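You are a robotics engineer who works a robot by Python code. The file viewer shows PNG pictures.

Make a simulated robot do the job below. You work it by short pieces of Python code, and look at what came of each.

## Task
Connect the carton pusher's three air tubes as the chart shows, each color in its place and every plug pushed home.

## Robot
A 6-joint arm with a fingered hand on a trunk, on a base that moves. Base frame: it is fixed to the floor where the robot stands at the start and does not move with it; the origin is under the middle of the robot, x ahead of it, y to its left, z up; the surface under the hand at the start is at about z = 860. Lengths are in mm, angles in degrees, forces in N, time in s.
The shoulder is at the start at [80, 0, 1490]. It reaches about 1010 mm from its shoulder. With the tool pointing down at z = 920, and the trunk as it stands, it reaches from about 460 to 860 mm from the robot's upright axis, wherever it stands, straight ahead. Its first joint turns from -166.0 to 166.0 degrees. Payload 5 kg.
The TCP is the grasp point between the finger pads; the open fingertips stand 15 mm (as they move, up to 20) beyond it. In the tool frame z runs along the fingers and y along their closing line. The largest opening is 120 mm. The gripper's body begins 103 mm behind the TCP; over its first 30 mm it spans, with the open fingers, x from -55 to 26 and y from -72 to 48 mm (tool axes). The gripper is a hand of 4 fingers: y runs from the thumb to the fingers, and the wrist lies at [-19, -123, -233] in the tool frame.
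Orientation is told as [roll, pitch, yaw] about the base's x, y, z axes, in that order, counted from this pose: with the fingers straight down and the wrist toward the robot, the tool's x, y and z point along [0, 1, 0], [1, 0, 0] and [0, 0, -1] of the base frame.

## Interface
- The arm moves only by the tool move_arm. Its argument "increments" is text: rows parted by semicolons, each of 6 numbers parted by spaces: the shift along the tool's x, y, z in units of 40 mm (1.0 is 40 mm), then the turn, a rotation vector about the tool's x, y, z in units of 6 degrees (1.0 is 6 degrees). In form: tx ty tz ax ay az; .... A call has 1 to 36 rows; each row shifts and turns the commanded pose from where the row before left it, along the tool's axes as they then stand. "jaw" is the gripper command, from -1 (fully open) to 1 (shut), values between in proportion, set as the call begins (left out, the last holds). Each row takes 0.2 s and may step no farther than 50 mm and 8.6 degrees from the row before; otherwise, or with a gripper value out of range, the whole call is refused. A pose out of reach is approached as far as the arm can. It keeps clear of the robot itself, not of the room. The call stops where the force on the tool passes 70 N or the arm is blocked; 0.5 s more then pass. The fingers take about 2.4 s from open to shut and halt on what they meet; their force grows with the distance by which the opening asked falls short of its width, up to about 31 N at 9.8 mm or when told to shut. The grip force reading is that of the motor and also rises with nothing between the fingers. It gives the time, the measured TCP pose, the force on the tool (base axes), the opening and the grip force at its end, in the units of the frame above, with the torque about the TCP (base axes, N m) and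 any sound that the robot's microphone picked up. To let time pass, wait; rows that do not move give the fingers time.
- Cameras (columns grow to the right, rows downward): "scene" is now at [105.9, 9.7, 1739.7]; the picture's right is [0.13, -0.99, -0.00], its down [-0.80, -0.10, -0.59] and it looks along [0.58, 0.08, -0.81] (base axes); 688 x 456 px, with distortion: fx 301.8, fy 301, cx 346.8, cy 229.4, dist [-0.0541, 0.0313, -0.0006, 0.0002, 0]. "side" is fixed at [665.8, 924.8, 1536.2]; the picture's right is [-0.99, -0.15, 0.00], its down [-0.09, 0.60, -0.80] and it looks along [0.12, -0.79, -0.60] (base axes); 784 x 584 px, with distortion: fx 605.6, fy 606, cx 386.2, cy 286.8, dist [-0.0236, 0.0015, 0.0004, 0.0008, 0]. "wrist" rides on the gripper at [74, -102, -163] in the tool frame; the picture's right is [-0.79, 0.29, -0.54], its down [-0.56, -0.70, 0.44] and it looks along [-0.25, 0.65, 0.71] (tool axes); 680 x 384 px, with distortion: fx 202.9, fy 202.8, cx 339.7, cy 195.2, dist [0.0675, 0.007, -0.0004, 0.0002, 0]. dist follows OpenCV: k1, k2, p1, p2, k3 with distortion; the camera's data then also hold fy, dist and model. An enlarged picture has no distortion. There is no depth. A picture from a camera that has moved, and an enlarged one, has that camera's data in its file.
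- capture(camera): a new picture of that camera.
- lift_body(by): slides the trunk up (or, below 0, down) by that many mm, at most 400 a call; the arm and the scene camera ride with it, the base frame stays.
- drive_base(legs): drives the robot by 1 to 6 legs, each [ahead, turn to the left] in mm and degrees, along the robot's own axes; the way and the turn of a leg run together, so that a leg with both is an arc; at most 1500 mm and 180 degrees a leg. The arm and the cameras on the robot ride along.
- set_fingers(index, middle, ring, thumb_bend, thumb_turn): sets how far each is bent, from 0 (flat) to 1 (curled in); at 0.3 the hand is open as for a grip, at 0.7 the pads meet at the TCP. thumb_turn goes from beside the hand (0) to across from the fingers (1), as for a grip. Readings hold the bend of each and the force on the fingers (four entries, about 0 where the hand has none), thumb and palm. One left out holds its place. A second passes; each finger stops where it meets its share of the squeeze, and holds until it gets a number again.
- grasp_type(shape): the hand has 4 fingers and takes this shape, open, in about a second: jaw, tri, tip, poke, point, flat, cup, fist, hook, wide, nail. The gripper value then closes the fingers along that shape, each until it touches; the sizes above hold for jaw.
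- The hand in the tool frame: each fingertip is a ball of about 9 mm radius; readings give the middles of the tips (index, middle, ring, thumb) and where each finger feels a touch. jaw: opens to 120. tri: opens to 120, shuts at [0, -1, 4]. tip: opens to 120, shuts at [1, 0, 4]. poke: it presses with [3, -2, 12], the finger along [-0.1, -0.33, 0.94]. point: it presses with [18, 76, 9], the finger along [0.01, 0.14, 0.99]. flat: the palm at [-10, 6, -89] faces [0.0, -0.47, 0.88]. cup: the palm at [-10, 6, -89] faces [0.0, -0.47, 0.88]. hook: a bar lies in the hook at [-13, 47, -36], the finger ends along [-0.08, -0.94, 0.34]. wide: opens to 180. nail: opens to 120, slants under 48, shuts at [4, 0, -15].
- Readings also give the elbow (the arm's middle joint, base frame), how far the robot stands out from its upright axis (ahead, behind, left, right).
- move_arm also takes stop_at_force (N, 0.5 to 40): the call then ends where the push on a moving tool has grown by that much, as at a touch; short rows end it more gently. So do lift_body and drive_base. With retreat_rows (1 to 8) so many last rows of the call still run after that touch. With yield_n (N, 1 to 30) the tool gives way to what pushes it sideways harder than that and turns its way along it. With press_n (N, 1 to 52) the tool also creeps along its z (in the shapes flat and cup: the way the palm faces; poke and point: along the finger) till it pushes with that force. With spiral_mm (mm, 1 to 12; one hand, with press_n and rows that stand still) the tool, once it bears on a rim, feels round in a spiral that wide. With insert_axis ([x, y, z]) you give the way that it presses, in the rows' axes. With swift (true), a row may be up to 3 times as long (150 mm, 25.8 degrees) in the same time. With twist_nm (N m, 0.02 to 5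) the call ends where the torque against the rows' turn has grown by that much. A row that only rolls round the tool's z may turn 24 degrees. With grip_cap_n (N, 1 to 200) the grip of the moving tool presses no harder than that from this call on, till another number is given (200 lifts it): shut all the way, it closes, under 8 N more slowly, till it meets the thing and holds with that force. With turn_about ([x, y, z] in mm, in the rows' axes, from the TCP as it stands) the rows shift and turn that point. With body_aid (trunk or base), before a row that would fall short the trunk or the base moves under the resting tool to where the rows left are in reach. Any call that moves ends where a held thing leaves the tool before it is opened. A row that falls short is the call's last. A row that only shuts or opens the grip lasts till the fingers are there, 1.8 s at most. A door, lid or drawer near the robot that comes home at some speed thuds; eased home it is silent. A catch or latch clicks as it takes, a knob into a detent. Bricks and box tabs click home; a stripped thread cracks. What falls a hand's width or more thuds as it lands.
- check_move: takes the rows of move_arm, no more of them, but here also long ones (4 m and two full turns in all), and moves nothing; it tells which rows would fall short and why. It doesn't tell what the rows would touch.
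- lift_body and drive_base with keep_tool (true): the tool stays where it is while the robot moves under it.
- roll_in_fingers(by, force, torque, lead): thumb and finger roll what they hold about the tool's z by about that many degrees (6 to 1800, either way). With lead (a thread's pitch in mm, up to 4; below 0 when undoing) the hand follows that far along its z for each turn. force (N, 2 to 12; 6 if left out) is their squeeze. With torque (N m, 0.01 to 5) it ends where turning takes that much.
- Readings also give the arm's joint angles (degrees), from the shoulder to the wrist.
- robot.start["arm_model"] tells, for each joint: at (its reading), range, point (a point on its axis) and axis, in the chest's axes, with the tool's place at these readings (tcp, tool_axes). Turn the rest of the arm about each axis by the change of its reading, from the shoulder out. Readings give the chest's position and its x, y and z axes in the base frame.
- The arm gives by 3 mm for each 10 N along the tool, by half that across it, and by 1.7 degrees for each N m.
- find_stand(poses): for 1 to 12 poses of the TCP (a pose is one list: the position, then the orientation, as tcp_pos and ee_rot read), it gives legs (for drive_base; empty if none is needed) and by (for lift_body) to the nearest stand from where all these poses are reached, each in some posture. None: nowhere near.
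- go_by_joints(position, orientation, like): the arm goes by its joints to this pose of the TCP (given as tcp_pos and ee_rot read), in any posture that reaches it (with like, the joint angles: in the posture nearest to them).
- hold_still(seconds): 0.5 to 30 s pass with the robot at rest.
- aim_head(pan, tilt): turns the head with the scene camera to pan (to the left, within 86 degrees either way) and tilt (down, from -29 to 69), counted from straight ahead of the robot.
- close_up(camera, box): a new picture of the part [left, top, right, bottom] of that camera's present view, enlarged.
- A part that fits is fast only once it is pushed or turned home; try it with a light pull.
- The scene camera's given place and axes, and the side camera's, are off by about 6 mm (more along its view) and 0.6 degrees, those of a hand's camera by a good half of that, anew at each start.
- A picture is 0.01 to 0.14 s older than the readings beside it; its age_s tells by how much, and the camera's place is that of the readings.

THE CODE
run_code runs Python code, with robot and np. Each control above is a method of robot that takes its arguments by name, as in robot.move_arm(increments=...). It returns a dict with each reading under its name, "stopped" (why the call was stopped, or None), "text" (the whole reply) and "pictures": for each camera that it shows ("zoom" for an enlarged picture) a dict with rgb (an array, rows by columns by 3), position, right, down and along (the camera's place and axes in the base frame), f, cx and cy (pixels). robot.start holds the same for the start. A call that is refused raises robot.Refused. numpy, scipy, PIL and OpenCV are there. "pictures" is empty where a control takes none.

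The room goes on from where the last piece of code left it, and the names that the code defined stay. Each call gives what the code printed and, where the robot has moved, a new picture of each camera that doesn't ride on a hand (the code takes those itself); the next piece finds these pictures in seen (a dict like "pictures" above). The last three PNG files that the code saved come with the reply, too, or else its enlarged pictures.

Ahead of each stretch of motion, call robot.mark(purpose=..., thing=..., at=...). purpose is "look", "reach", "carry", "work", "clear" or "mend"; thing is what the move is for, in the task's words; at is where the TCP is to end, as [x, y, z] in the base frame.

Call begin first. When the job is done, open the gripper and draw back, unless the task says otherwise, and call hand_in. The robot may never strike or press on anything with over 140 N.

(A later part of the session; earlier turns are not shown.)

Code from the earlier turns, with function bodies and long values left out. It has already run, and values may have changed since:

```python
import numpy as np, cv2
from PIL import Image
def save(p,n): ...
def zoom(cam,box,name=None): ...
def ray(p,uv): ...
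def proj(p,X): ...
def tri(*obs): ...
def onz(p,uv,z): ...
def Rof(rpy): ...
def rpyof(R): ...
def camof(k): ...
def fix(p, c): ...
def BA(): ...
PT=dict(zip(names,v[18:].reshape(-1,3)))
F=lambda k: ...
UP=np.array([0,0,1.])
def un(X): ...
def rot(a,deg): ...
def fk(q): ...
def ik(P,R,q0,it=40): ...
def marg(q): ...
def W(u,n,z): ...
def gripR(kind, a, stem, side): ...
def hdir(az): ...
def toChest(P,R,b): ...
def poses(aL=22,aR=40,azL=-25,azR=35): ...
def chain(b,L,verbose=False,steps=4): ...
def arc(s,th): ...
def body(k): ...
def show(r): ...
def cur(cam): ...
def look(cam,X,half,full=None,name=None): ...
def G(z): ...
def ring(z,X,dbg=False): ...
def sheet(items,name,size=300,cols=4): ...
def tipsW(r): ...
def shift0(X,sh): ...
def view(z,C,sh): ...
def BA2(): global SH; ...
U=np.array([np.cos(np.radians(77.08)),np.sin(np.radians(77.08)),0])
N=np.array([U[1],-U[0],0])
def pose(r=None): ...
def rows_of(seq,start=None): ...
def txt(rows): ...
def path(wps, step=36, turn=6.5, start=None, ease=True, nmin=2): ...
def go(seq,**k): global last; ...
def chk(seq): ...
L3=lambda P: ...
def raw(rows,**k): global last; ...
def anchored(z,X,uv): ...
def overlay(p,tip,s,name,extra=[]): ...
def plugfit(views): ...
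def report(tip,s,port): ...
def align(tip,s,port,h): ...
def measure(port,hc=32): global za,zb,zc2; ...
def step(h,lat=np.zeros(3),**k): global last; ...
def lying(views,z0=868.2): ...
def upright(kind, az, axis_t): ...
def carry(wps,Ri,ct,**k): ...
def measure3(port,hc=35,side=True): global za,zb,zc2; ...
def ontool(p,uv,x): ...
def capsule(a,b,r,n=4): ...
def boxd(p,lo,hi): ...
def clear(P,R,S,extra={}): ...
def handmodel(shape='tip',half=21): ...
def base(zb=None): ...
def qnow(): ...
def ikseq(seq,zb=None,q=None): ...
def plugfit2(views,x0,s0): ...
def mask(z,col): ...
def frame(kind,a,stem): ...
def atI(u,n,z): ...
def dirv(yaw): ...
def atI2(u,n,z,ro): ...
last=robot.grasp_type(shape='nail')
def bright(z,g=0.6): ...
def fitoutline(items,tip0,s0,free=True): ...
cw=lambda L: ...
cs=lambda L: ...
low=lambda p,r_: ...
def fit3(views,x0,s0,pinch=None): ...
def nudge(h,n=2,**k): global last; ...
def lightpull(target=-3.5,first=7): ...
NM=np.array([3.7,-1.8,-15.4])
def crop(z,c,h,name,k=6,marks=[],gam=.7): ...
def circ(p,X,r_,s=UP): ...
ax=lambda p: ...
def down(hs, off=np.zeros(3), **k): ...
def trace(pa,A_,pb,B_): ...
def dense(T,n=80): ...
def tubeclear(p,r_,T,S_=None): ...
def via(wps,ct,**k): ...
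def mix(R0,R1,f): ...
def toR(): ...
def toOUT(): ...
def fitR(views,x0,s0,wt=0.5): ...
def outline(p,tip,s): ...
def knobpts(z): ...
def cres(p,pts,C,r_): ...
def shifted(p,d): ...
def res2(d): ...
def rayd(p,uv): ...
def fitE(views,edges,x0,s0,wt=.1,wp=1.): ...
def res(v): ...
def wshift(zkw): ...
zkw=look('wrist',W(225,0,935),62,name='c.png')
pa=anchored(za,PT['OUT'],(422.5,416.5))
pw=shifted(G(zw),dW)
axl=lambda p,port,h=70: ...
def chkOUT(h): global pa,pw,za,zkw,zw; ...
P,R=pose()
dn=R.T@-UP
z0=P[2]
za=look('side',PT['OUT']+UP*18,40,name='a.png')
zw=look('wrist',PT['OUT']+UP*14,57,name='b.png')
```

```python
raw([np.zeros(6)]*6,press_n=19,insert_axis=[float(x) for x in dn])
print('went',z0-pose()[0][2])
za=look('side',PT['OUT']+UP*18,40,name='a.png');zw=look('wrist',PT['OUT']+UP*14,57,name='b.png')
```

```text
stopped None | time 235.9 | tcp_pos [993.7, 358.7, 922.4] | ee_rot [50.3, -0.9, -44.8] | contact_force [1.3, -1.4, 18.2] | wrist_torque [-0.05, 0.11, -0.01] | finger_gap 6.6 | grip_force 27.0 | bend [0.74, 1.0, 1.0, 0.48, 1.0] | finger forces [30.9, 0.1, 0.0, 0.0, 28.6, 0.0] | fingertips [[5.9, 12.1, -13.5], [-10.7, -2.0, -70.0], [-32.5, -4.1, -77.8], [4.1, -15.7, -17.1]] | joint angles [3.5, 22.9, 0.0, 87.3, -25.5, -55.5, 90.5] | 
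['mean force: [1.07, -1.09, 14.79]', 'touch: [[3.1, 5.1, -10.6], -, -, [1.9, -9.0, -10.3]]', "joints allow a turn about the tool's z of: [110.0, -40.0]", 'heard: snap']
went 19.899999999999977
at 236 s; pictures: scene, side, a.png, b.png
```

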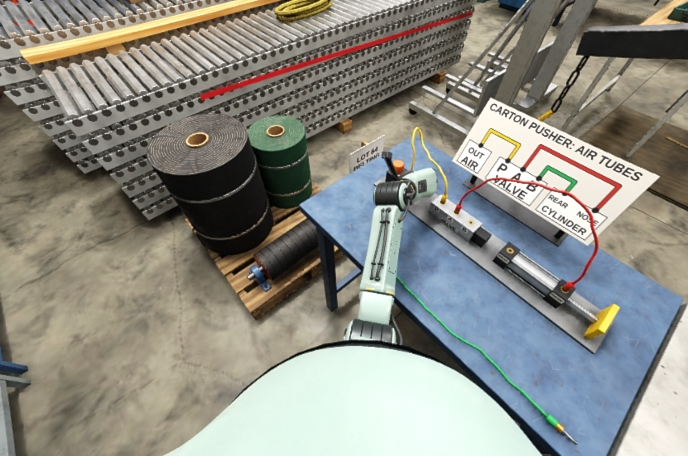

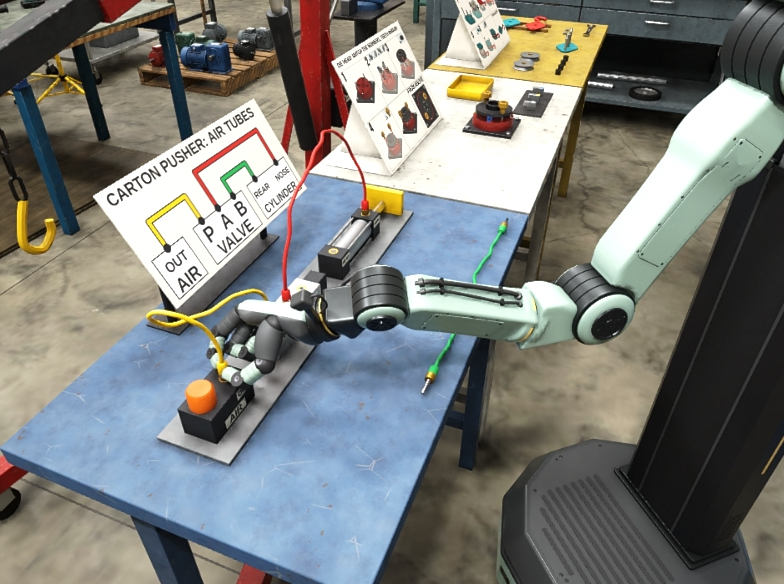

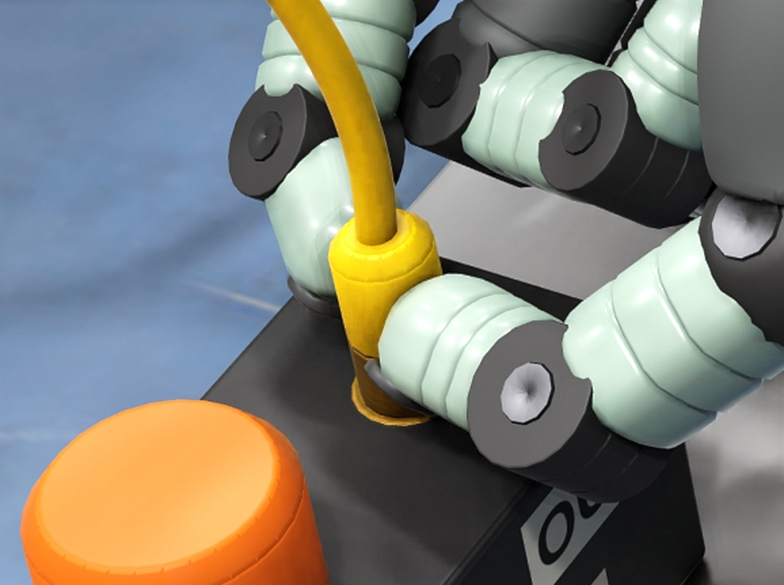

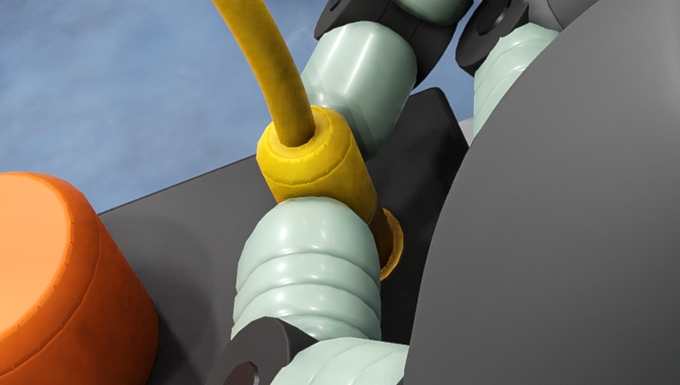

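```python
robot.mark(purpose='work',thing='yellow plug in AIR OUT, light pull',at=L3(pose()[0]+UP*4))
f=lightpull(first=10)
za=look('side',PT['OUT']+UP*18,40,name='a.png')
zc=look('scene',W(-170,-60,950),130,name='c.png');zs=look('side',W(-120,-60,980),200,name='b.png')
```

```text
dz 10 tcp z 922.7 [1.6, -1.0, 5.4] [] [27.3, 0.1, 0.0, 0.0, 26.3, 0.0]
dz 3.738 tcp z 923.7 [1.1, -0.7, 0.7] [] [26.2, 0.1, 0.0, 0.1, 25.1, 0.0]
dz 1.764 tcp z 924.0 [-0.1, -0.7, -0.4] [] [25.1, 0.0, 0.0, 0.0, 25.7, 0.0]
dz 1.302 tcp z 924.2 [-2.9, -1.6, -3.6] [] [24.8, 0.0, 0.0, 0.0, 26.4, 0.0]
at 238 s; pictures: scene, side, a.png, c.png, b.png
```

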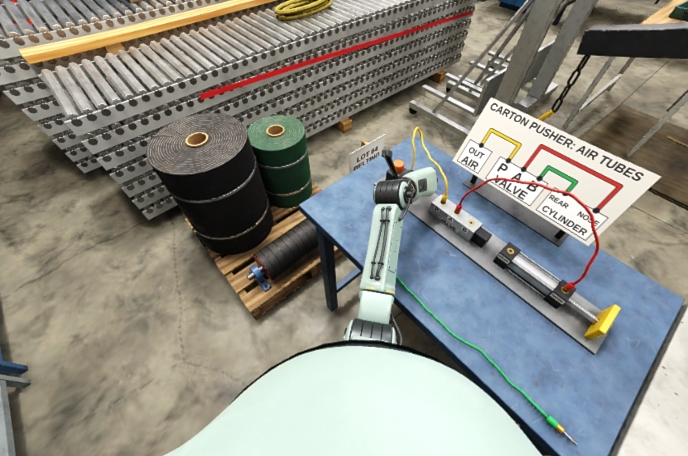

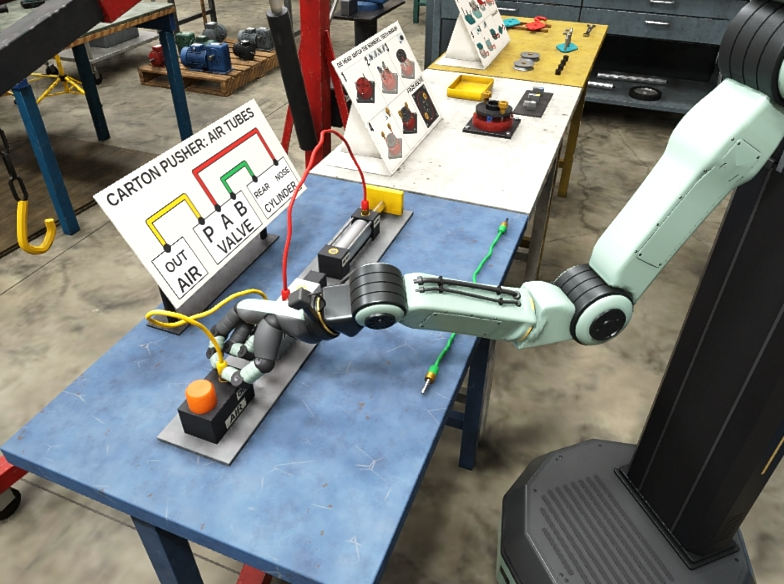

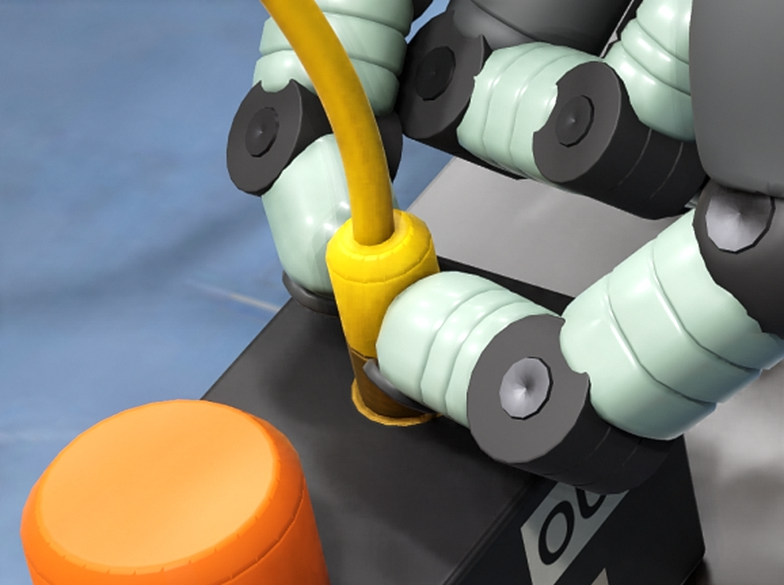

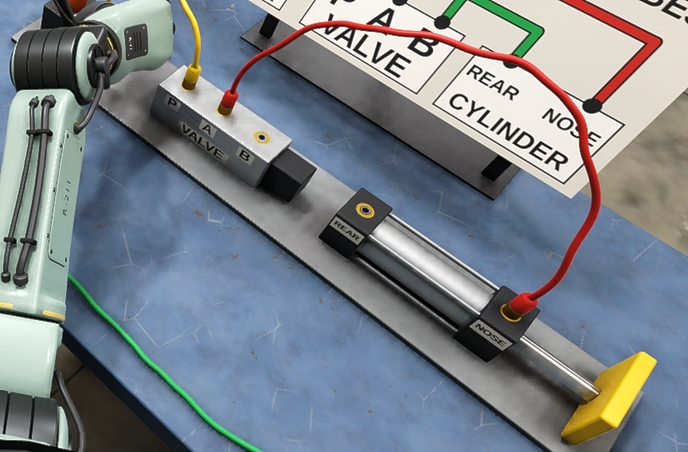

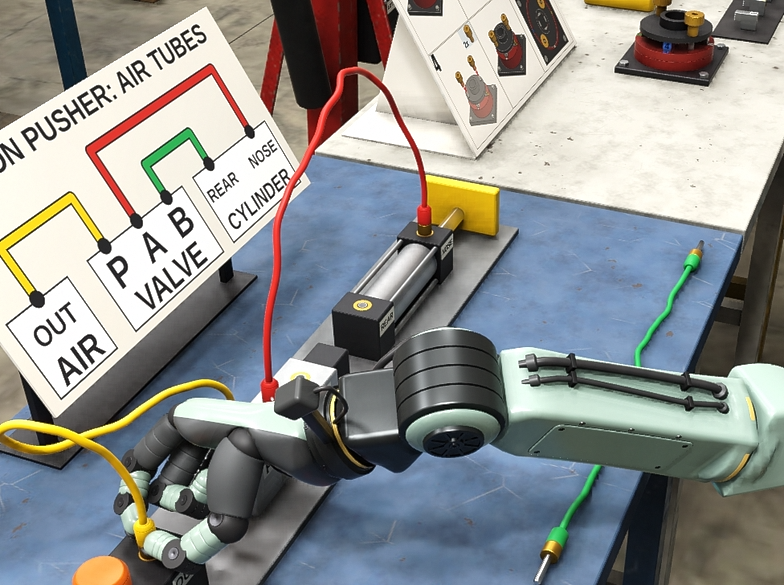

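```python
TR=trace(G(zs),[(268,340),(276,270),(280,215),(300,175),(322,125),(343,74),(375,78),(396,110),(419,160)],G(zc),[(231,92),(246,66),(275,48),(305,28),(345,23),(400,32),(450,46),(500,60),(545,77),(575,105),(588,155),(597,200),(580,240),(560,275),(532,297)])
TR=dense(np.r_[[PT['A'],PT['A']+UP*30],TR,[PT['NOSE']+UP*30,PT['NOSE']]],120)
sd=fix(cur('side'),'side');sc=fix(cur('scene'),'scene')
TY2=trace(sd,[(262,292),(240,295),(215,310),(190,320),(165,324),(148,316),(165,311),(190,317),(210,335)],sc,[(445,196),(446,180),(438,164),(428,150),(422,135),(417,128),(414,138),(414,160),(412,172)])
TY2=dense(np.r_[[PT['P'],PT['P']+UP*30],TY2,[PT['OUT']+UP*30,PT['OUT']]],100)
CS=sd['position'];CC=sc['position'];print(un(CS),un(CC))
def sight(P,R,S_,cam,X,fore=True):
    w=P+S_[:,:3]@R.T;r_=S_[:,3]
    if fore:
        q,e=ik(*toChest(P,R,base()),[15,20,100,-30,-80,30]);wr=P+R@[-19,-123,-233]
        sh=np.array([290,92,1332.]);h=(sh-wr)*[1,1,0];h/=np.linalg.norm(h)
        w=np.r_[w,[wr+h*k-UP*k*.1 for k in range(0,300,30)],[wr+UP*25]];r_=np.r_[r_,[45]*11]
    d=cam-X;L_=np.linalg.norm(d);d/=L_;t=np.clip((w-X)@d,0,L_)
    return round(float((np.linalg.norm(w-X-t[:,None]*d,axis=1)-r_).min()),1)
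S=handmodel('nail',13)
def scan(kind,port,aa,azs,extra={}):
    for a in aa:
        for az in azs:
            Ri=gripR(kind,a,-UP,hdir(az));Ph=PT[port]+UP*49-Ri@NM;Pi=PT[port]+UP*17-Ri@NM;X=PT[port]+UP*3
            q=ikseq([(Ph+UP*20,Ri),(Pi,Ri)],q=[15,20,100,-30,-80,30])
            print(kind,port,a,az,'scene',sight(Ph,Ri,S,CC,X),'side',sight(Ph,Ri,S,CS,X),'| red',tubeclear(Pi,Ri,TR),tubeclear(Ph+UP*20,Ri,TR),'yel',tubeclear(Pi,Ri,TY2),'low',low(Pi,Ri),{k:v for k,v in clear(Pi,Ri,S,extra).items() if v<25},q[0][0].astype(int),q[1][1])
scan('L','P',[10],[-81.5]);scan('R','OUT',[41],[58])
scan('L','REAR',[12],[-100,-92,-85,-70,-20,0,10,20,30])
scan('R','B',[32,40],[45,55,65],{'REARplug':((-183,-8,918),(-167,8,990))})
```

```text
[ -2.  -3. 990.] 0.7
[ -25.   -3. 1045.] 0.4
[ -46.    1. 1082.] 0.3
[-317.  139.  962.] 0.0
[-310.   96. 1018.] 28.1
[-302.   55. 1069.] 55.1
[-299.   26. 1080.] 34.2
[-300.   16. 1064.] 0.4
[-320.    2. 1005.] 0.9
[ 62.   1. 989.] 0.2
[ 162.  -38. 1066.] 0.0
[ 180.   -9. 1043.] 5.3
[ 195.   19. 1024.] 15.7
[ 208.   45. 1011.] 32.4
[ 213.   59. 1014.] 54.5
[ 203.   41. 1024.] 45.3
[ 194.   18. 1027.] 18.7
[ 185.    5. 1003.] 0.9
[ 667.01 -441.38 1540.71] [-204.87 -599.32 1584.28]
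L P 10 -81.5 scene 4.3 side -17.4 | red 38.2 39.7 yel -1.4 low 872.4 {'air': 9.9, 'valve': 7.2} [ -4  47  44 -82 -89   5] 0.0
R OUT 41 58 scene -36.1 side 6.4 | red 68.7 71.7 yel -1.6 low 911.7 {'air': 7.3, 'valve': 21.9, 'knob': 15.2} [  4  26  93 -23 -65  86] 0.0
L REAR 12 -100 scene 2.0 side -10.7 | red -0.3 -9.3 yel 34.2 low 878.2 {'valve': 13.0, 'cyl': 7.3} [ 13  35  68 -81 -92  -5] 0.0
L REAR 12 -92 scene -2.6 side -29.4 | red 19.9 -1.5 yel 59.4 low 878.2 {'valve': 10.1, 'cyl': 7.3} [ 13  29  77 -79 -85 -10] 0.0
L REAR 12 -85 scene -6.1 side -36.3 | red 37.9 -1.5 yel 79.9 low 878.2 {'valve': 8.3, 'cyl': 7.3} [ 13  25  84 -76 -79 -15] 0.0
L REAR 12 -70 scene -6.3 side -8.3 | red 53.0 7.2 yel 113.7 low 878.2 {'valve': 8.3, 'cyl': 6.8} [ 15  17  97 -67 -66 -24] 0.0
L REAR 12 -20 scene -2.8 side -5.8 | red 71.1 35.3 yel 154.0 low 878.2 {'valve': 9.7, 'cyl': 6.6} [  39    4  115   24  -41 -104] 0.1
L REAR 12 0 scene -7.6 side 1.1 | red 78.6 47.1 yel 165.6 low 878.2 {'valve': 16.3, 'cyl': 6.6} [  50    8  109   58  -58 -132] 0.0
L REAR 12 10 scene -11.2 side 7.0 | red 82.2 52.8 yel 173.8 low 878.2 {'valve': 22.1, 'cyl': 6.6} [  54   12  104   67  -69 -140] 0.0
L REAR 12 20 scene -10.1 side 10.1 | red 70.7 58.2 yel 182.5 low 878.2 {'cyl': 6.6} [  57   17   97   74  -79 -146] 0.0
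L REAR 12 30 scene -7.4 side 12.1 | red 46.4 49.3 yel 187.2 low 878.2 {'cyl': 6.6} [  58   22   89   79  -89 -151] 0.0
R B 32 45 scene -8.4 side 9.9 | red 25.1 21.1 yel 67.9 low 904.1 {'valve': -12.0, 'cyl': 15.0, 'REARplug': 24.0} [ 23   9 112 -15 -59  84] 0.0
R B 32 55 scene -8.1 side 14.9 | red 31.3 26.4 yel 74.1 low 904.1 {'valve': -12.0, 'cyl': 7.2, 'REARplug': 12.1} [ 29  10 112   1 -57  68] 0.0
R B 32 65 scene -10.6 side 20.2 | red 34.9 17.2 yel 80.5 low 904.1 {'valve': -12.0, 'cyl': 6.0, 'REARplug': 2.0} [ 34  11 110  17 -58  53] 0.0
R B 40 45 scene -20.6 side 10.2 | red 24.8 20.7 yel 67.6 low 910.9 {'valve': -8.1, 'cyl': 23.3} [ 22  13 113 -17 -69  79] 0.0
R B 40 55 scene -8.4 side 15.2 | red 31.0 17.4 yel 73.9 low 910.9 {'valve': -8.1, 'cyl': 20.2, 'REARplug': 13.0} [ 27  13 113  -3 -66  66] 0.0
R B 40 65 scene -6.5 side 20.4 | red 34.8 9.0 yel 80.3 low 910.9 {'valve': -8.1, 'cyl': 19.4, 'REARplug': 3.2} [ 32  14 111  11 -67  53] 0.0
at 238 s; pictures: none, as the robot has not moved
```

```python
TR=dense(np.array([W(0,0,919),W(0,0,950),W(-2,-3,990),W(-25,-3,1045),W(-46,1,1082),W(-100,12,1125),W(-170,25,1150),W(-245,28,1135),W(-300,16,1064),W(-320,2,1005),W(-325,0,950),W(-325,0,919)]),120)
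for nm,p_ in(('a.png',G(zs)),('b.png',G(zc))):
    im=p_['rgb'].copy();cv2.polylines(im,[np.array([proj(p_,x) for x in TR]).astype(np.int32)],False,(0,255,255),1);Image.fromarray(im).save(nm)
scan('R','REAR',[36,54],[45,55,65],{})
scan('L','B',[14,22],[10,20,30,40],{'REARplug':((-183,-8,918),(-167,8,990)),'plate':((-450,-60,860),(274,60,868))})
scan('L','REAR',[22],[-20,-10,0,10])
for yaw in(0,-30,-55):
    sv=dirv(yaw);Rg_=frame('L',22,sv);Pg_=W(20,-265,871)-Rg_@NM
    print(yaw,ikseq([(Pg_+UP*50,Rg_),(Pg_,Rg_)],q=[17,1,129,0,-89,30]))
```

```text
R REAR 36 45 scene -7.8 side 14.4 | red 54.5 48.2 yel 189.5 low 907.4 {'cyl': -11.6} [ 40   8 116   1 -63  65] 0.0
R REAR 36 55 scene -9.5 side 19.2 | red 42.5 38.4 yel 195.4 low 907.4 {'cyl': -11.6} [ 45  10 114  16 -64  51] 0.0
R REAR 36 65 scene -5.0 side 24.2 | red 33.4 29.4 yel 201.6 low 907.4 {'cyl': -11.6} [ 50  13 110  29 -68  39] 0.0
R REAR 54 45 scene -36.7 side 14.9 | red 55.9 47.4 yel 188.8 low 923.2 {'cyl': 4.2} [ 36  16 115  -9 -83  59] 0.0
R REAR 54 55 scene -3.8 side 19.6 | red 46.2 38.5 yel 194.6 low 923.2 {'cyl': 4.2} [ 40  17 115   2 -82  49] 0.0
R REAR 54 65 scene -0.0 side 24.5 | red 38.4 29.9 yel 200.8 low 923.2 {'cyl': 4.2} [ 44  18 112  13 -82  38] 0.0
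L B 14 10 scene -8.0 side 2.1 | red 8.7 5.2 yel 54.7 low 884.0 {'valve': 6.8} [  38   11  106   54  -58 -129] 0.0
L B 14 20 scene -8.2 side 6.1 | red 14.0 10.3 yel 59.5 low 884.0 {'valve': 6.8} [  41   15  101   64  -68 -137] 0.0
L B 14 30 scene -7.3 side 8.4 | red 19.7 15.5 yel 64.3 low 884.0 {'valve': 6.8} [  44   20   94   72  -78 -144] 0.0
L B 14 40 scene -8.3 side 11.7 | red 25.6 20.2 yel 69.6 low 884.0 {'valve': 6.8, 'cyl': 13.8, 'REARplug': 12.8, 'plate': 16.0} [  46   25   85   77  -87 -150] 0.0
L B 22 10 scene -7.7 side 4.3 | red 8.4 -1.2 yel 53.4 low 907.5 {'valve': 7.5} [  38   14  107   49  -65 -119] 0.0
L B 22 20 scene -8.9 side 7.5 | red 13.7 3.8 yel 58.9 low 907.5 {'valve': 7.5} [  41   18  101   58  -74 -127] 0.0
L B 22 30 scene -8.2 side 9.1 | red 19.4 8.8 yel 64.0 low 907.5 {'valve': 7.5} [  43   23   94   66  -82 -135] 0.0
L B 22 40 scene -10.5 side 12.2 | red 25.3 13.5 yel 69.3 low 907.5 {'valve': 7.5, 'cyl': 17.0, 'REARplug': 10.1} [  45   28   86   71  -91 -142] 0.0
L REAR 22 -20 scene -17.5 side 2.0 | red 95.5 68.7 yel 154.3 low 907.5 {'valve': 15.5, 'cyl': 7.5} [ 40   8 116  21 -54 -95] 0.0
L REAR 22 -10 scene -11.1 side 3.4 | red 99.7 78.3 yel 158.9 low 907.5 {'valve': 16.6, 'cyl': 7.5} [  45    9  114   37  -60 -108] 0.0
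L REAR 22 0 scene -8.8 side 5.0 | red 96.7 84.4 yel 165.4 low 907.5 {'valve': 20.1, 'cyl': 7.5} [  50   12  110   50  -68 -119] 0.0
L REAR 22 10 scene -10.7 side 9.3 | red 85.1 83.5 yel 173.3 low 907.5 {'valve': 24.4, 'cyl': 7.5} [  53   16  105   60  -76 -127] 0.0
0 [(array([  9.,  -7., 137.,  -4., -88.,  38.]), np.float64(0.1)), (array([  9., -11., 131.,  -4., -78.,  39.]), np.float64(0.0))]
-30 [(array([ 22.,  -1., 131.,  24., -94.,   6.]), np.float64(0.0)), (array([ 22.,  -5., 126.,  24., -86.,   2.]), np.float64(0.0))]
-55 [(array([  27.,    7.,  121.,   40., -105.,  -15.]), np.float64(0.0)), (array([ 27.,   4., 116.,  39., -98., -20.]), np.float64(0.0))]
at 238 s; pictures: a.png, b.png
```

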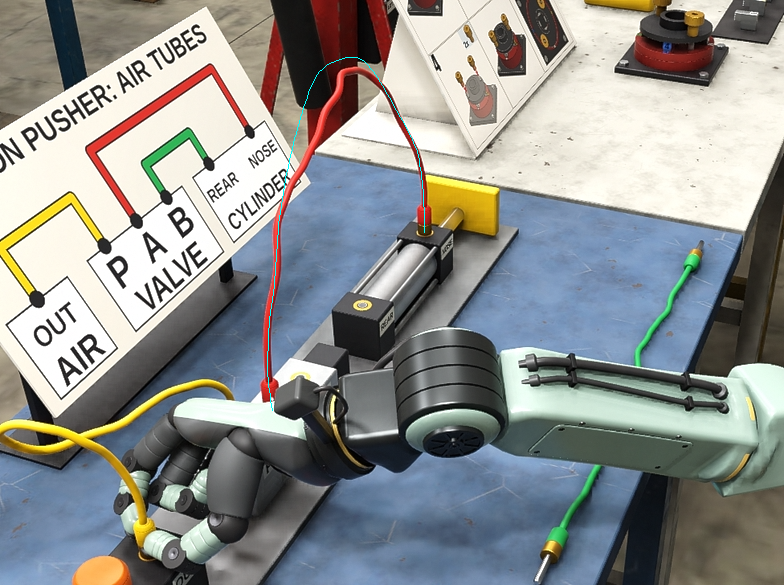

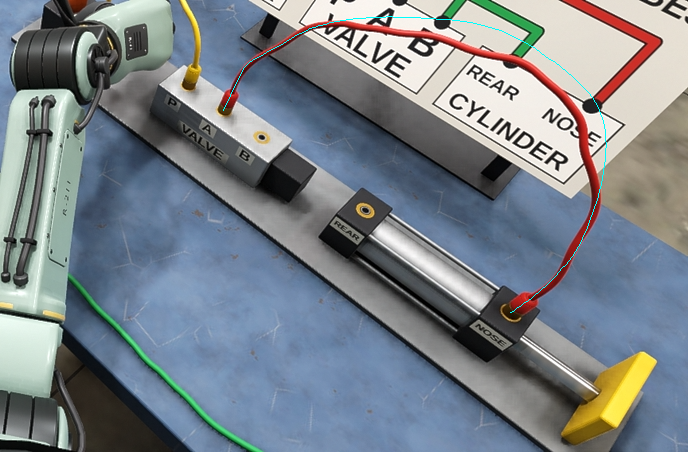

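```python
Xg=PT['gR_tip']+U*30
zr=look('scene',Xg,28,name='c.png');zs2=look('side',Xg,33,name='a.png')
for z in(zr,zs2): print([proj(G(z),W(-500.7+k,-261.5,868.2)).round() for k in(0,29.8,59.3)])
sG=-U.copy();c=W(-500.7+47,-261.5,868.2)
S=handmodel('nail',22)
for a in(34,40):
    Rg=frame('R',a,sG);Pg=c+UP*3-Rg@NM
    print(a,low(Pg,Rg),un(Pg+Rg@[-19,-123,-233]),ikseq([(Pg+UP*45,Rg),(Pg,Rg)],q=[50,0,135,0,-90,-30]))
print(last['elbow'] if 'elbow' in last else list(last.keys()))
```

```text
[array([521., 396.]), array([339., 228.]), array([167.,  70.])]
[array([428., 218.]), array([391., 295.]), array([354., 374.])]
34 862.0 [-350.84 -382.7  1064.29] [(array([ 68.,  -9., 138.,  -7., -81., -41.]), np.float64(0.0)), (array([ 68., -12., 132.,  -7., -72., -40.]), np.float64(0.0))]
40 862.0 [-331.22 -382.7  1052.48] [(array([ 64., -11., 138., -14., -76., -40.]), np.float64(0.0)), (array([ 64., -14., 132., -15., -68., -38.]), np.float64(0.0))]
[472.7, 173.5, 972.1]
at 238 s; pictures: c.png, a.png
```

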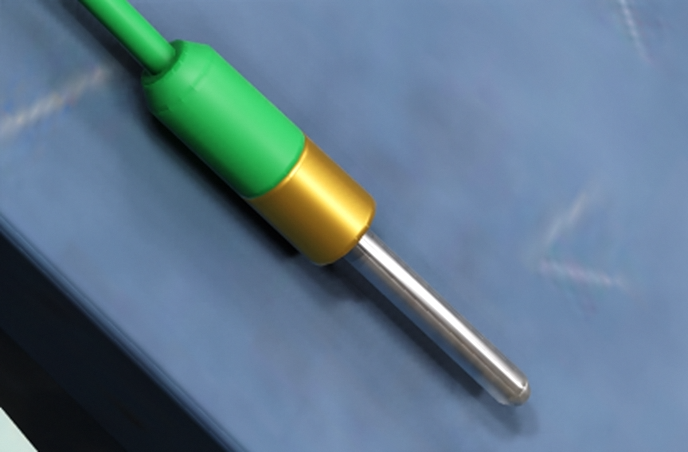

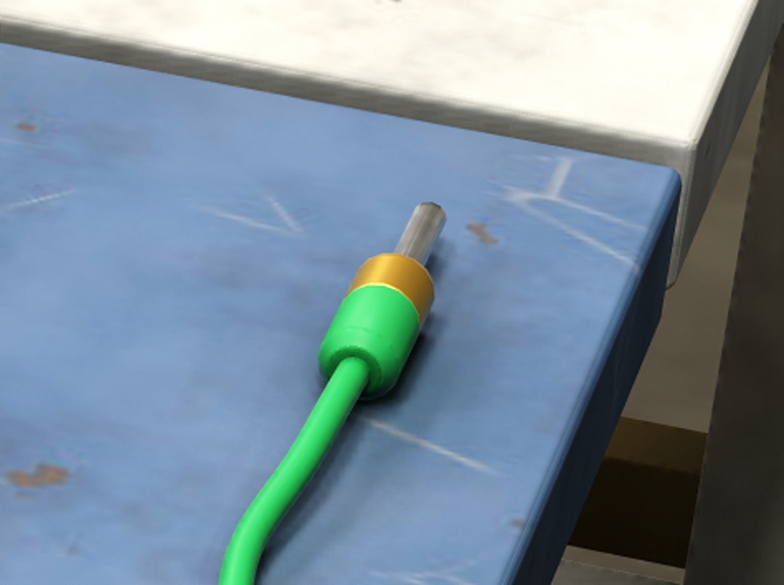

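```python
views=[(G(zr),{0:(521,395),29.8:(341,228),59.3:(161,61)}),(G(zs2),{0:(433,210),59.3:(354,368)})]
t3,s3=plugfit2(views,W(-500,-261,868),-U);print(un(t3),s3@U,s3@N,s3[2])
tl,sG=lying(views,868.6);print(un(tl),np.degrees(np.arctan2(sG@N,sG@U)))
print('edge',un(onz(G(zr),(120,325),860.5)),un(onz(G(zs2),(590,340),860.5)))
tG=(t3+tl)/2;tG[2]=868.2;c=tG-47*sG
Rg=frame('R',38,sG);Pg=c+UP*3-Rg@NM
def toG():
    P,R=pose();c0=P+R@NM
    return via([(c0-U*7-N*7+UP*11,R),(c0-U*16-N*32+UP*24,R),(W(135,-110,968),mix(R,Rg,.1)),(W(-60,-185,960),mix(R,Rg,.45)),(W(-300,-235,935),mix(R,Rg,.85)),(c+UP*40+U*16,Rg),(c+UP*22,Rg)],NM,step=40)
seq=toG();chk(seq)
ex={'Pplug':((42,-8,918),(58,8,955)),'OUTplug':((174,-6,918),(186,6,950))}
for p,r_ in seq: print(un(p+r_@NM).round(),low(p,r_),{k:v for k,v in clear(p,r_,S,ex).items() if v<40},tubeclear(p,r_,TR))
print(np.array([q for q,e in ikseq(seq)])[::2])
```

```text
res [-0.  -0.  -0.5 -0.6  0.7  0.4  0.1 -0.1  0.1  0.2]
[-499.54 -262.55  870.82] -0.9997525278211088 -0.01514971176387705 0.016290161103392476
res [-0.2  0.3 -0.4 -0.2  1.1  0.9 -0.6  1.3 -0.3  0.8]
[-500.42 -261.89  868.6 ] -179.31544369089718
edge [-456.03 -297.86  860.5 ] [-481.81 -296.6   860.5 ]
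22 every row is in reach
fingertips at the last pose, as now bent (base frame): [[601.0, -205.0, 891.0], [593.0, -182.0, 945.0], [589.0, -193.0, 965.0], [574.0, -200.0, 894.0]]
[173.  -6. 947.] 922.9 {'air': 18.8, 'valve': 26.3, 'knob': 22.6, 'Pplug': 15.8, 'OUTplug': 6.8} 64.2
[165. -29. 961.] 936.3 {'air': 32.4, 'valve': 30.0, 'Pplug': 30.8, 'OUTplug': 15.4} 66.7
[152. -66. 965.] 944.7 {} 81.8
[ 139. -101.  968.] 951.0 {} 98.4
[ 122. -126.  968.] 955.8 {} 102.4
[  95. -143.  968.] 954.9 {} 100.3
[  59. -157.  966.] 953.4 {} 98.2
[  19. -167.  964.] 951.4 {} 102.4
[ -22. -176.  962.] 949.2 {} 115.1
[ -60. -185.  960.] 947.0 {} 133.7
[ -95. -194.  958.] 944.7 {} 155.1
[-131. -203.  955.] 942.1 {} 178.3
[-167. -210.  951.] 939.2 {} 199.1
[-203. -217.  947.] 935.9 {} 187.9
[-239. -223.  943.] 932.3 {} 176.1
[-275. -230.  939.] 928.3 {} 169.2
[-312. -237.  933.] 923.9 {} 168.2
[-350. -246.  929.] 919.3 {} 174.7
[-388. -255.  923.] 913.6 {} 187.6
[-423. -261.  914.] 904.7 {} 202.2
[-445. -262.  902.] 892.6 {} 211.3
[-453. -262.  890.] 881.0 {} 214.9
[[   4.   23.   91.  -24.  -59.   88.]
 [   1.   17.  104.  -25.  -69.   84.]
 [  -2.   12.  116.  -27.  -80.   75.]
 [   1.    8.  124.  -26.  -90.   61.]
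 [   8.    5.  132.  -25.  -96.   45.]
 [  15.    2.  137.  -25. -100.   30.]
 [  22.   -1.  140.  -25. -101.   15.]
 [  31.   -4.  142.  -25.  -98.    1.]
 [  40.   -8.  142.  -24.  -92.  -13.]
 [  54.  -11.  141.  -19.  -84.  -27.]
 [  63.  -12.  136.  -14.  -75.  -37.]]
at 238 s; pictures: scene, side
```

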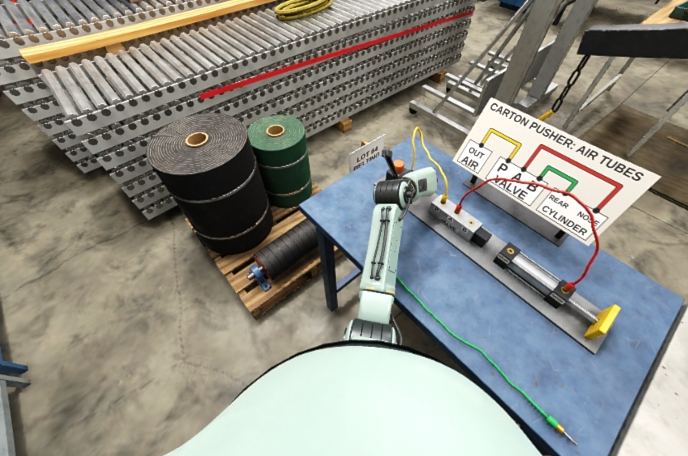

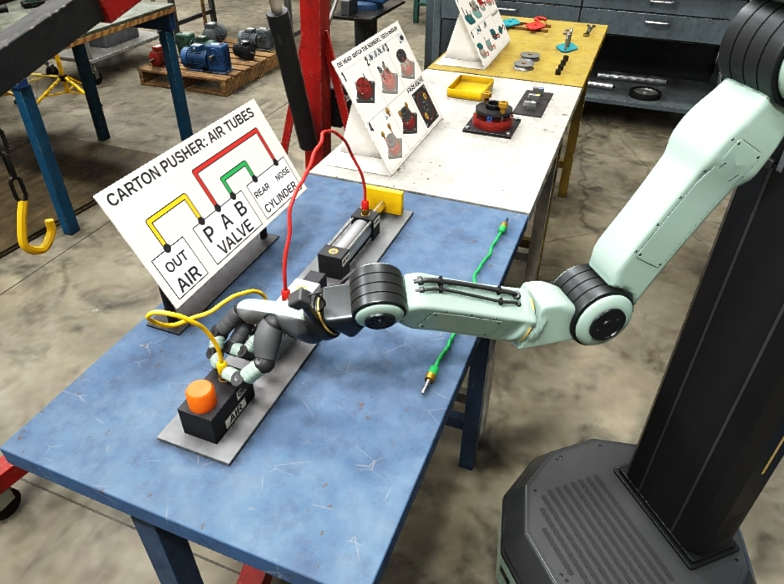

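```python
robot.mark(purpose='clear',thing='yellow plug in AIR OUT',at=L3(pose()[0]-U*16-N*32+UP*24))
P,R=pose()
raw(rows_of([(P-UP*1.2,R),(P-UP*2.2,R)]),jaw=0.58)
raw([np.zeros(6)],jaw=0.58)
robot.mark(purpose='reach',thing='green tube, right plug',at=L3(Pg))
seq=toG();go(seq)
cm=tG-30*sG
zb=look('wrist',cm,70,name='b.png');za=look('side',cm,45,name='a.png');zc2=look('scene',cm,36,name='c.png')
P,R=pose();f=np.array(last['fingertips'])
for z in(za,zb,zc2): print(z['cam'],[proj(G(z),tG-k*sG).round() for k in(0,29.8,59.3)],[proj(G(z),P+R@f[i]).round() for i in(0,3)])
```

```text
stopped None | time 239.3 | tcp_pos [994.1, 359.5, 924.4] | ee_rot [49.8, -0.7, -44.9] | contact_force [0.0, -0.9, -0.5] | wrist_torque [0.01, 0.01, 0.01] | finger_gap 11.0 | grip_force 0.1 | bend [0.73, 1.0, 1.0, 0.48, 1.0] | finger forces [0.4, 0.0, 0.0, 0.1, 0.1, 0.0] | fingertips [[5.4, 14.2, -14.0], [-10.7, -2.0, -70.0], [-32.5, -4.1, -77.8], [2.9, -18.5, -17.2]] | joint angles [3.4, 22.9, 0.0, 88.2, -25.3, -56.8, 89.9] | 
['touch: [[4.7, 5.8, -13.8], -, -, -]', "joints allow a turn about the tool's z of: [110.0, -40.0]"]
stopped None | time 239.9 | tcp_pos [993.9, 358.7, 924.6] | ee_rot [49.6, -0.8, -44.8] | contact_force [0.0, 0.1, 1.2] | wrist_torque [-0.04, -0.02, -0.01] | finger_gap 27.0 | grip_force 0.0 | bend [0.71, 0.94, 0.96, 0.48, 1.0] | finger forces [0.0, 0.0, 0.1, 0.1, 0.1, 0.0] | fingertips [[4.1, 23.0, -14.8], [-12.5, -4.4, -57.3], [-33.0, -7.9, -66.9], [1.7, -22.9, -15.4]] | joint angles [3.4, 23.0, 0.0, 88.1, -25.3, -56.8, 89.9] | 
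['mean force: [0.55, 0.4, -0.01]', "joints allow a turn about the tool's z of: [110.0, -40.0]"]
err [-1.48 -0.25 -0.94] [ 0.19  0.37 -0.1 ]
stopped None | time 244.7 | tcp_pos [586.8, -216.9, 879.4] | ee_rot [-37.9, 0.4, -13.7] | contact_force [0.8, 0.5, 1.3] | wrist_torque [0.01, 0.01, 0.0] | finger_gap 26.3 | grip_force 0.0 | bend [0.71, 0.93, 0.95, 0.48, 1.0] | finger forces [0.0, 0.0, 0.1, 0.1, 0.1, 0.1] | fingertips [[4.1, 23.0, -14.8], [-10.6, -4.8, -56.4], [-33.3, -8.6, -65.2], [1.7, -22.9, -15.4]] | joint angles [65.4, -12.4, 0.0, 134.9, -12.7, -73.3, -38.8] | 
["joints allow a turn about the tool's z of: [120.0, -60.0]"]
side [array([420., 239.]), array([392., 296.]), array([363., 354.])] [array([291., 238.]), array([479., 264.])]
wrist [array([381., 265.]), array([338., 192.]), array([288., 106.])] [array([435.,  61.]), array([380., 263.])]
scene [array([489., 359.]), array([347., 226.]), array([212., 100.])] [array([379.,  62.]), array([286., 241.])]
at 245 s; pictures: scene, side, b.png, a.png, c.png
```

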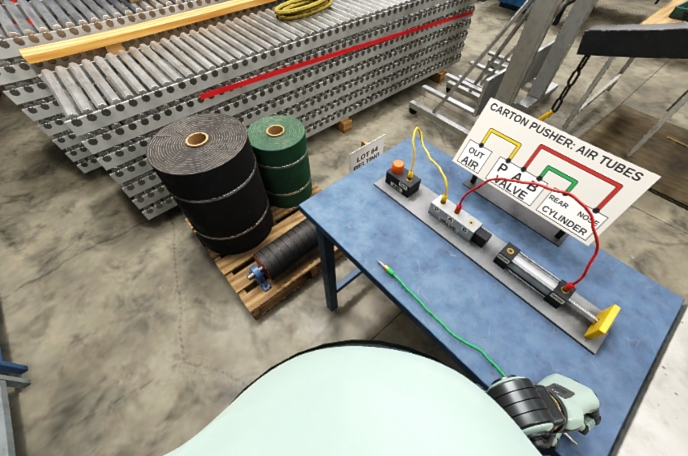

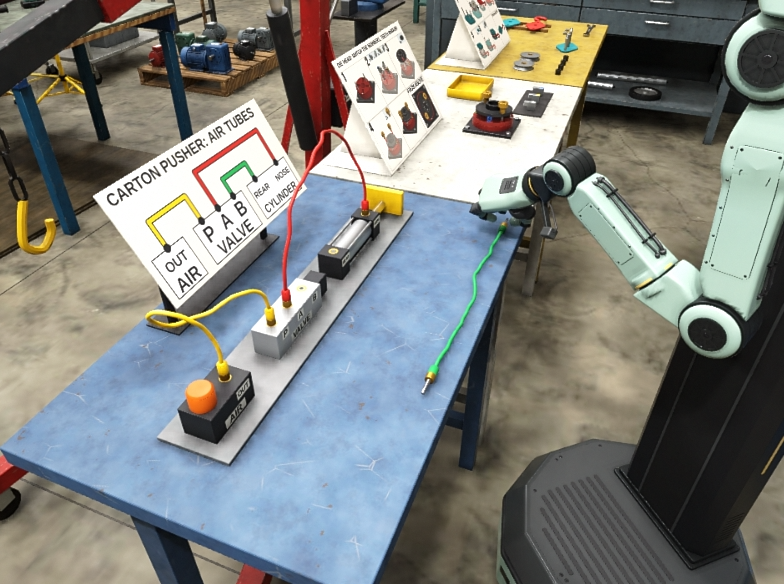

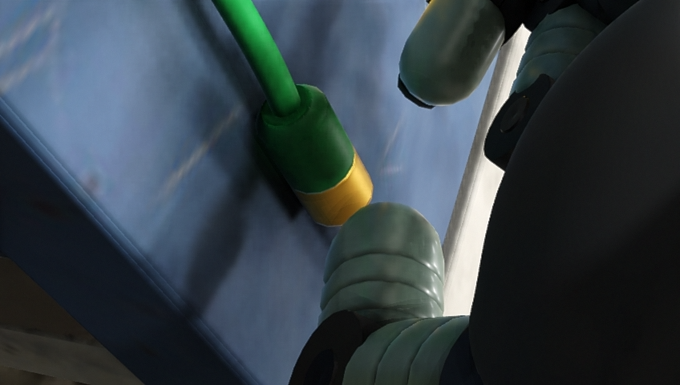

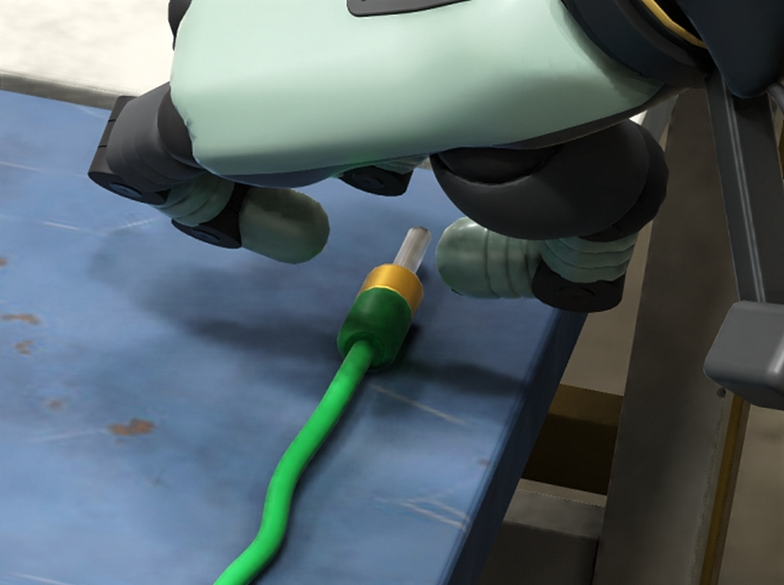

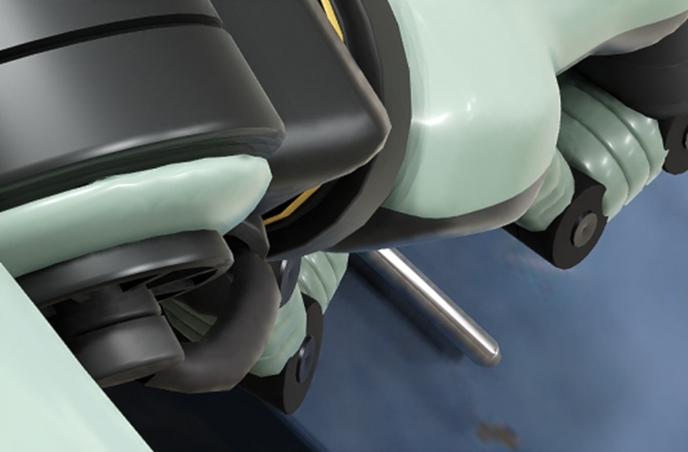

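```python
Pm,Rm=pose();Pt,Rt=seq[-1];st0=((Pm+Pt)/2,Rt)
seq=[(Pg+UP*h,Rg) for h in(13,8,4.5,2.5,1.2,0,-.8,-1.6,-2.4,-3.2,-4,-4.8,-5.6)]
raw(rows_of(seq,st0),stop_at_force=2.5)
P,R=pose();print('pinch',un(P+R@NM),un(c),last.get('touch'))
dn=R.T@-UP
raw([np.zeros(6)]*5,jaw=1,grip_cap_n=8,press_n=3,insert_axis=[float(x) for x in dn])
zb=look('wrist',cm,70,name='b.png');za=look('side',cm,40,name='a.png')
```

```text
stopped stopped in row 10: the force on the tool changed by as much as was asked; the commanded pose now lies on the row's line, as far along as the tool got | time 247.3 | tcp_pos [589.4, -216.0, 861.1] | ee_rot [-37.9, 0.4, -13.7] | contact_force [0.7, -0.3, 1.9] | wrist_torque [0.0, -0.04, -0.02] | finger_gap 25.9 | grip_force 0.1 | bend [0.72, 0.93, 0.95, 0.48, 1.0] | finger forces [1.0, 0.0, 0.0, 0.0, 0.0, 0.0] | fingertips [[4.1, 22.1, -16.0], [-10.6, -4.8, -56.4], [-33.3, -8.6, -65.2], [1.7, -22.9, -15.4]] | joint angles [64.9, -13.7, 0.0, 132.5, -13.3, -69.7, -37.4] | 
['touch: [[8.1, 17.2, -5.3], -, -, -]', "joints allow a turn about the tool's z of: [120.0, -60.0]", "stopped in row 10: the force on the tool changed by as much as was asked; the commanded pose now lies on the row's line, as far along as the tool got"]
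pinch [-452.11 -260.62  870.99] [-452.98 -261.66  868.2 ] [[8.1, 17.2, -5.3], None, None, None]
stopped None | time 249.8 | tcp_pos [589.5, -216.1, 861.3] | ee_rot [-37.9, 0.3, -13.7] | contact_force [0.4, -0.4, 3.4] | wrist_torque [0.06, 0.01, -0.01] | finger_gap 9.4 | grip_force 8.2 | bend [0.74, 1.0, 1.0, 0.48, 1.0] | finger forces [8.0, 0.0, 0.0, 0.0, 5.6, 0.1] | fingertips [[5.1, 12.1, -14.7], [-11.0, -3.2, -69.3], [-33.5, -6.8, -77.6], [3.1, -16.7, -16.6]] | joint angles [64.9, -13.6, 0.0, 132.5, -13.3, -69.7, -37.4] | 
['mean force: [0.29, -0.49, 3.15]', 'touch: [[5.5, 5.6, -10.2], -, -, [2.1, -9.0, -11.8]]', "joints allow a turn about the tool's z of: [120.0, -60.0]"]
at 250 s; pictures: scene, side, b.png, a.png
```

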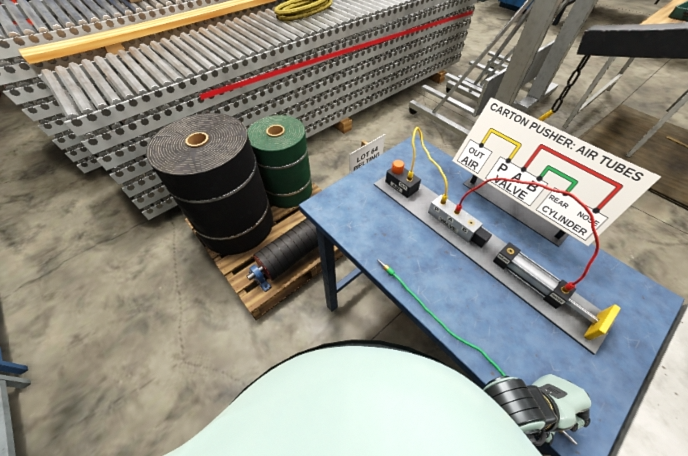

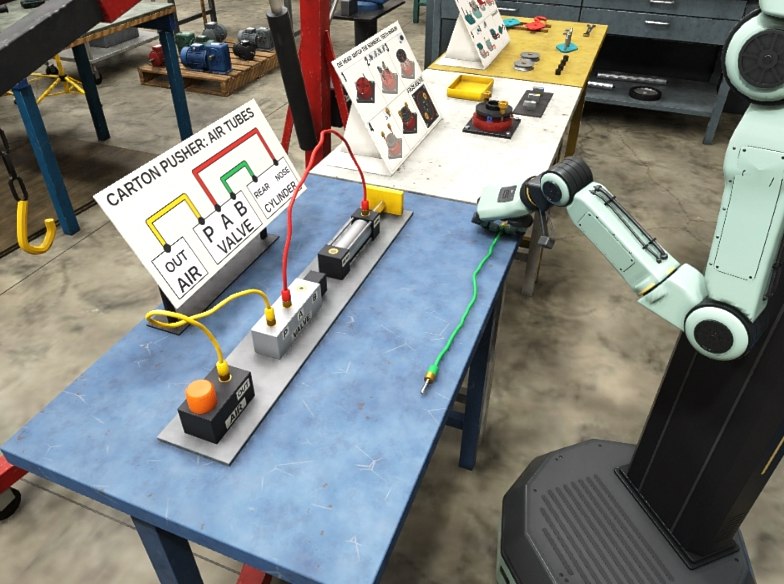

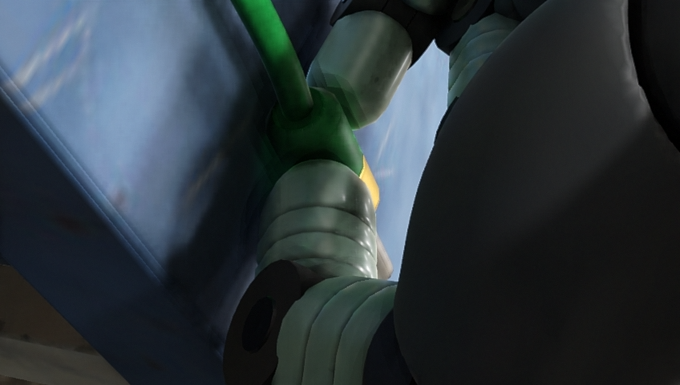

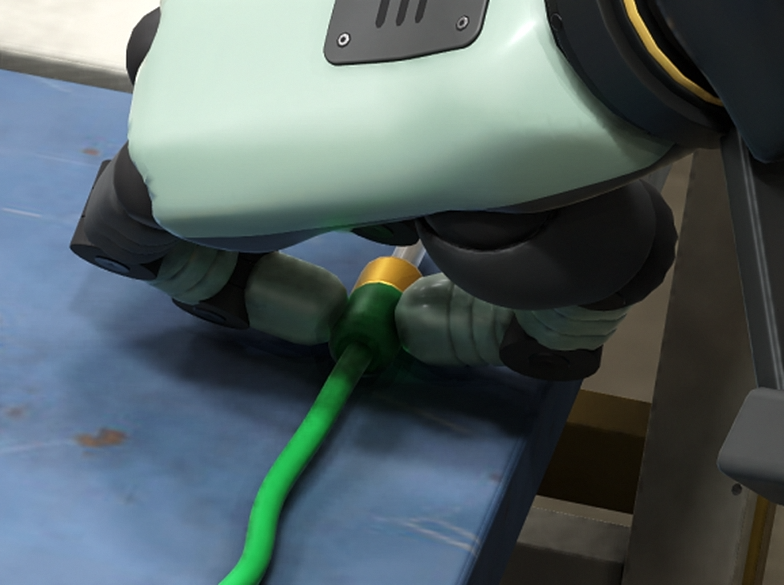

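```python
robot.mark(purpose='carry',thing='green tube, right plug, to cylinder port REAR',at=L3(PT['REAR']+UP*55))
P,R=pose()
go([(P+UP*h+N*d,R) for h,d in((4,0),(10,0),(18,2))])
c1=P+R@NM;Ri0=gripR('R',38,-UP,hdir(52))
seq=via([(c1+UP*40+U*14+N*22,mix(R,Ri0,.06))],NM,step=12)
go(seq,jaw=1,grip_cap_n=22)
P,R=pose();cc=P+R@NM+sG*14
zb=look('wrist',cc,62,name='b.png');za=look('side',cc,40,name='a.png');zc2=look('scene',cc,36,name='c.png')
```

```text
err [-1.05  0.95 -1.7 ] [-0.07  0.12  0.  ]
stopped None | time 250.9 | tcp_pos [590.4, -215.6, 877.6] | ee_rot [-38.0, 0.4, -13.7] | contact_force [0.8, -0.1, -0.9] | wrist_torque [-0.01, 0.03, 0.0] | finger_gap 8.9 | grip_force 3.8 | bend [0.74, 0.99, 1.0, 0.48, 1.0] | finger forces [3.5, 0.1, 0.1, 0.0, 3.4, 0.1] | fingertips [[5.1, 12.1, -14.7], [-11.4, -4.0, -65.8], [-33.0, -6.4, -75.5], [3.1, -16.7, -16.6]] | joint angles [64.6, -12.3, 0.0, 134.5, -13.3, -73.1, -38.1] | 
['touch: [[5.6, 4.0, -13.1], -, -, [3.7, -9.2, -14.7]]', "joints allow a turn about the tool's z of: [120.0, -60.0]"]
err [-1.14  0.2   1.43] [-0.12 -0.4   0.11]
stopped None | time 252.3 | tcp_pos [613.1, -206.3, 901.7] | ee_rot [-32.7, -1.8, -15.4] | contact_force [-1.0, 0.3, -0.3] | wrist_torque [0.0, 0.0, -0.01] | finger_gap 8.3 | grip_force 10.3 | bend [0.74, 1.0, 1.0, 0.48, 1.0] | finger forces [8.7, 0.0, 0.0, 0.1, 8.7, 0.1] | fingertips [[5.1, 12.1, -14.7], [-10.8, -2.8, -69.1], [-32.5, -5.7, -76.3], [3.2, -15.9, -16.4]] | joint angles [63.5, -7.6, 0.0, 136.0, -11.3, -80.3, -33.8] | 
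['touch: [[1.2, 4.9, -9.7], -, -, [1.5, -8.7, -11.3]]', "joints allow a turn about the tool's z of: [110.0, -50.0]"]
at 252 s; pictures: scene, side, b.png, a.png, c.png
```

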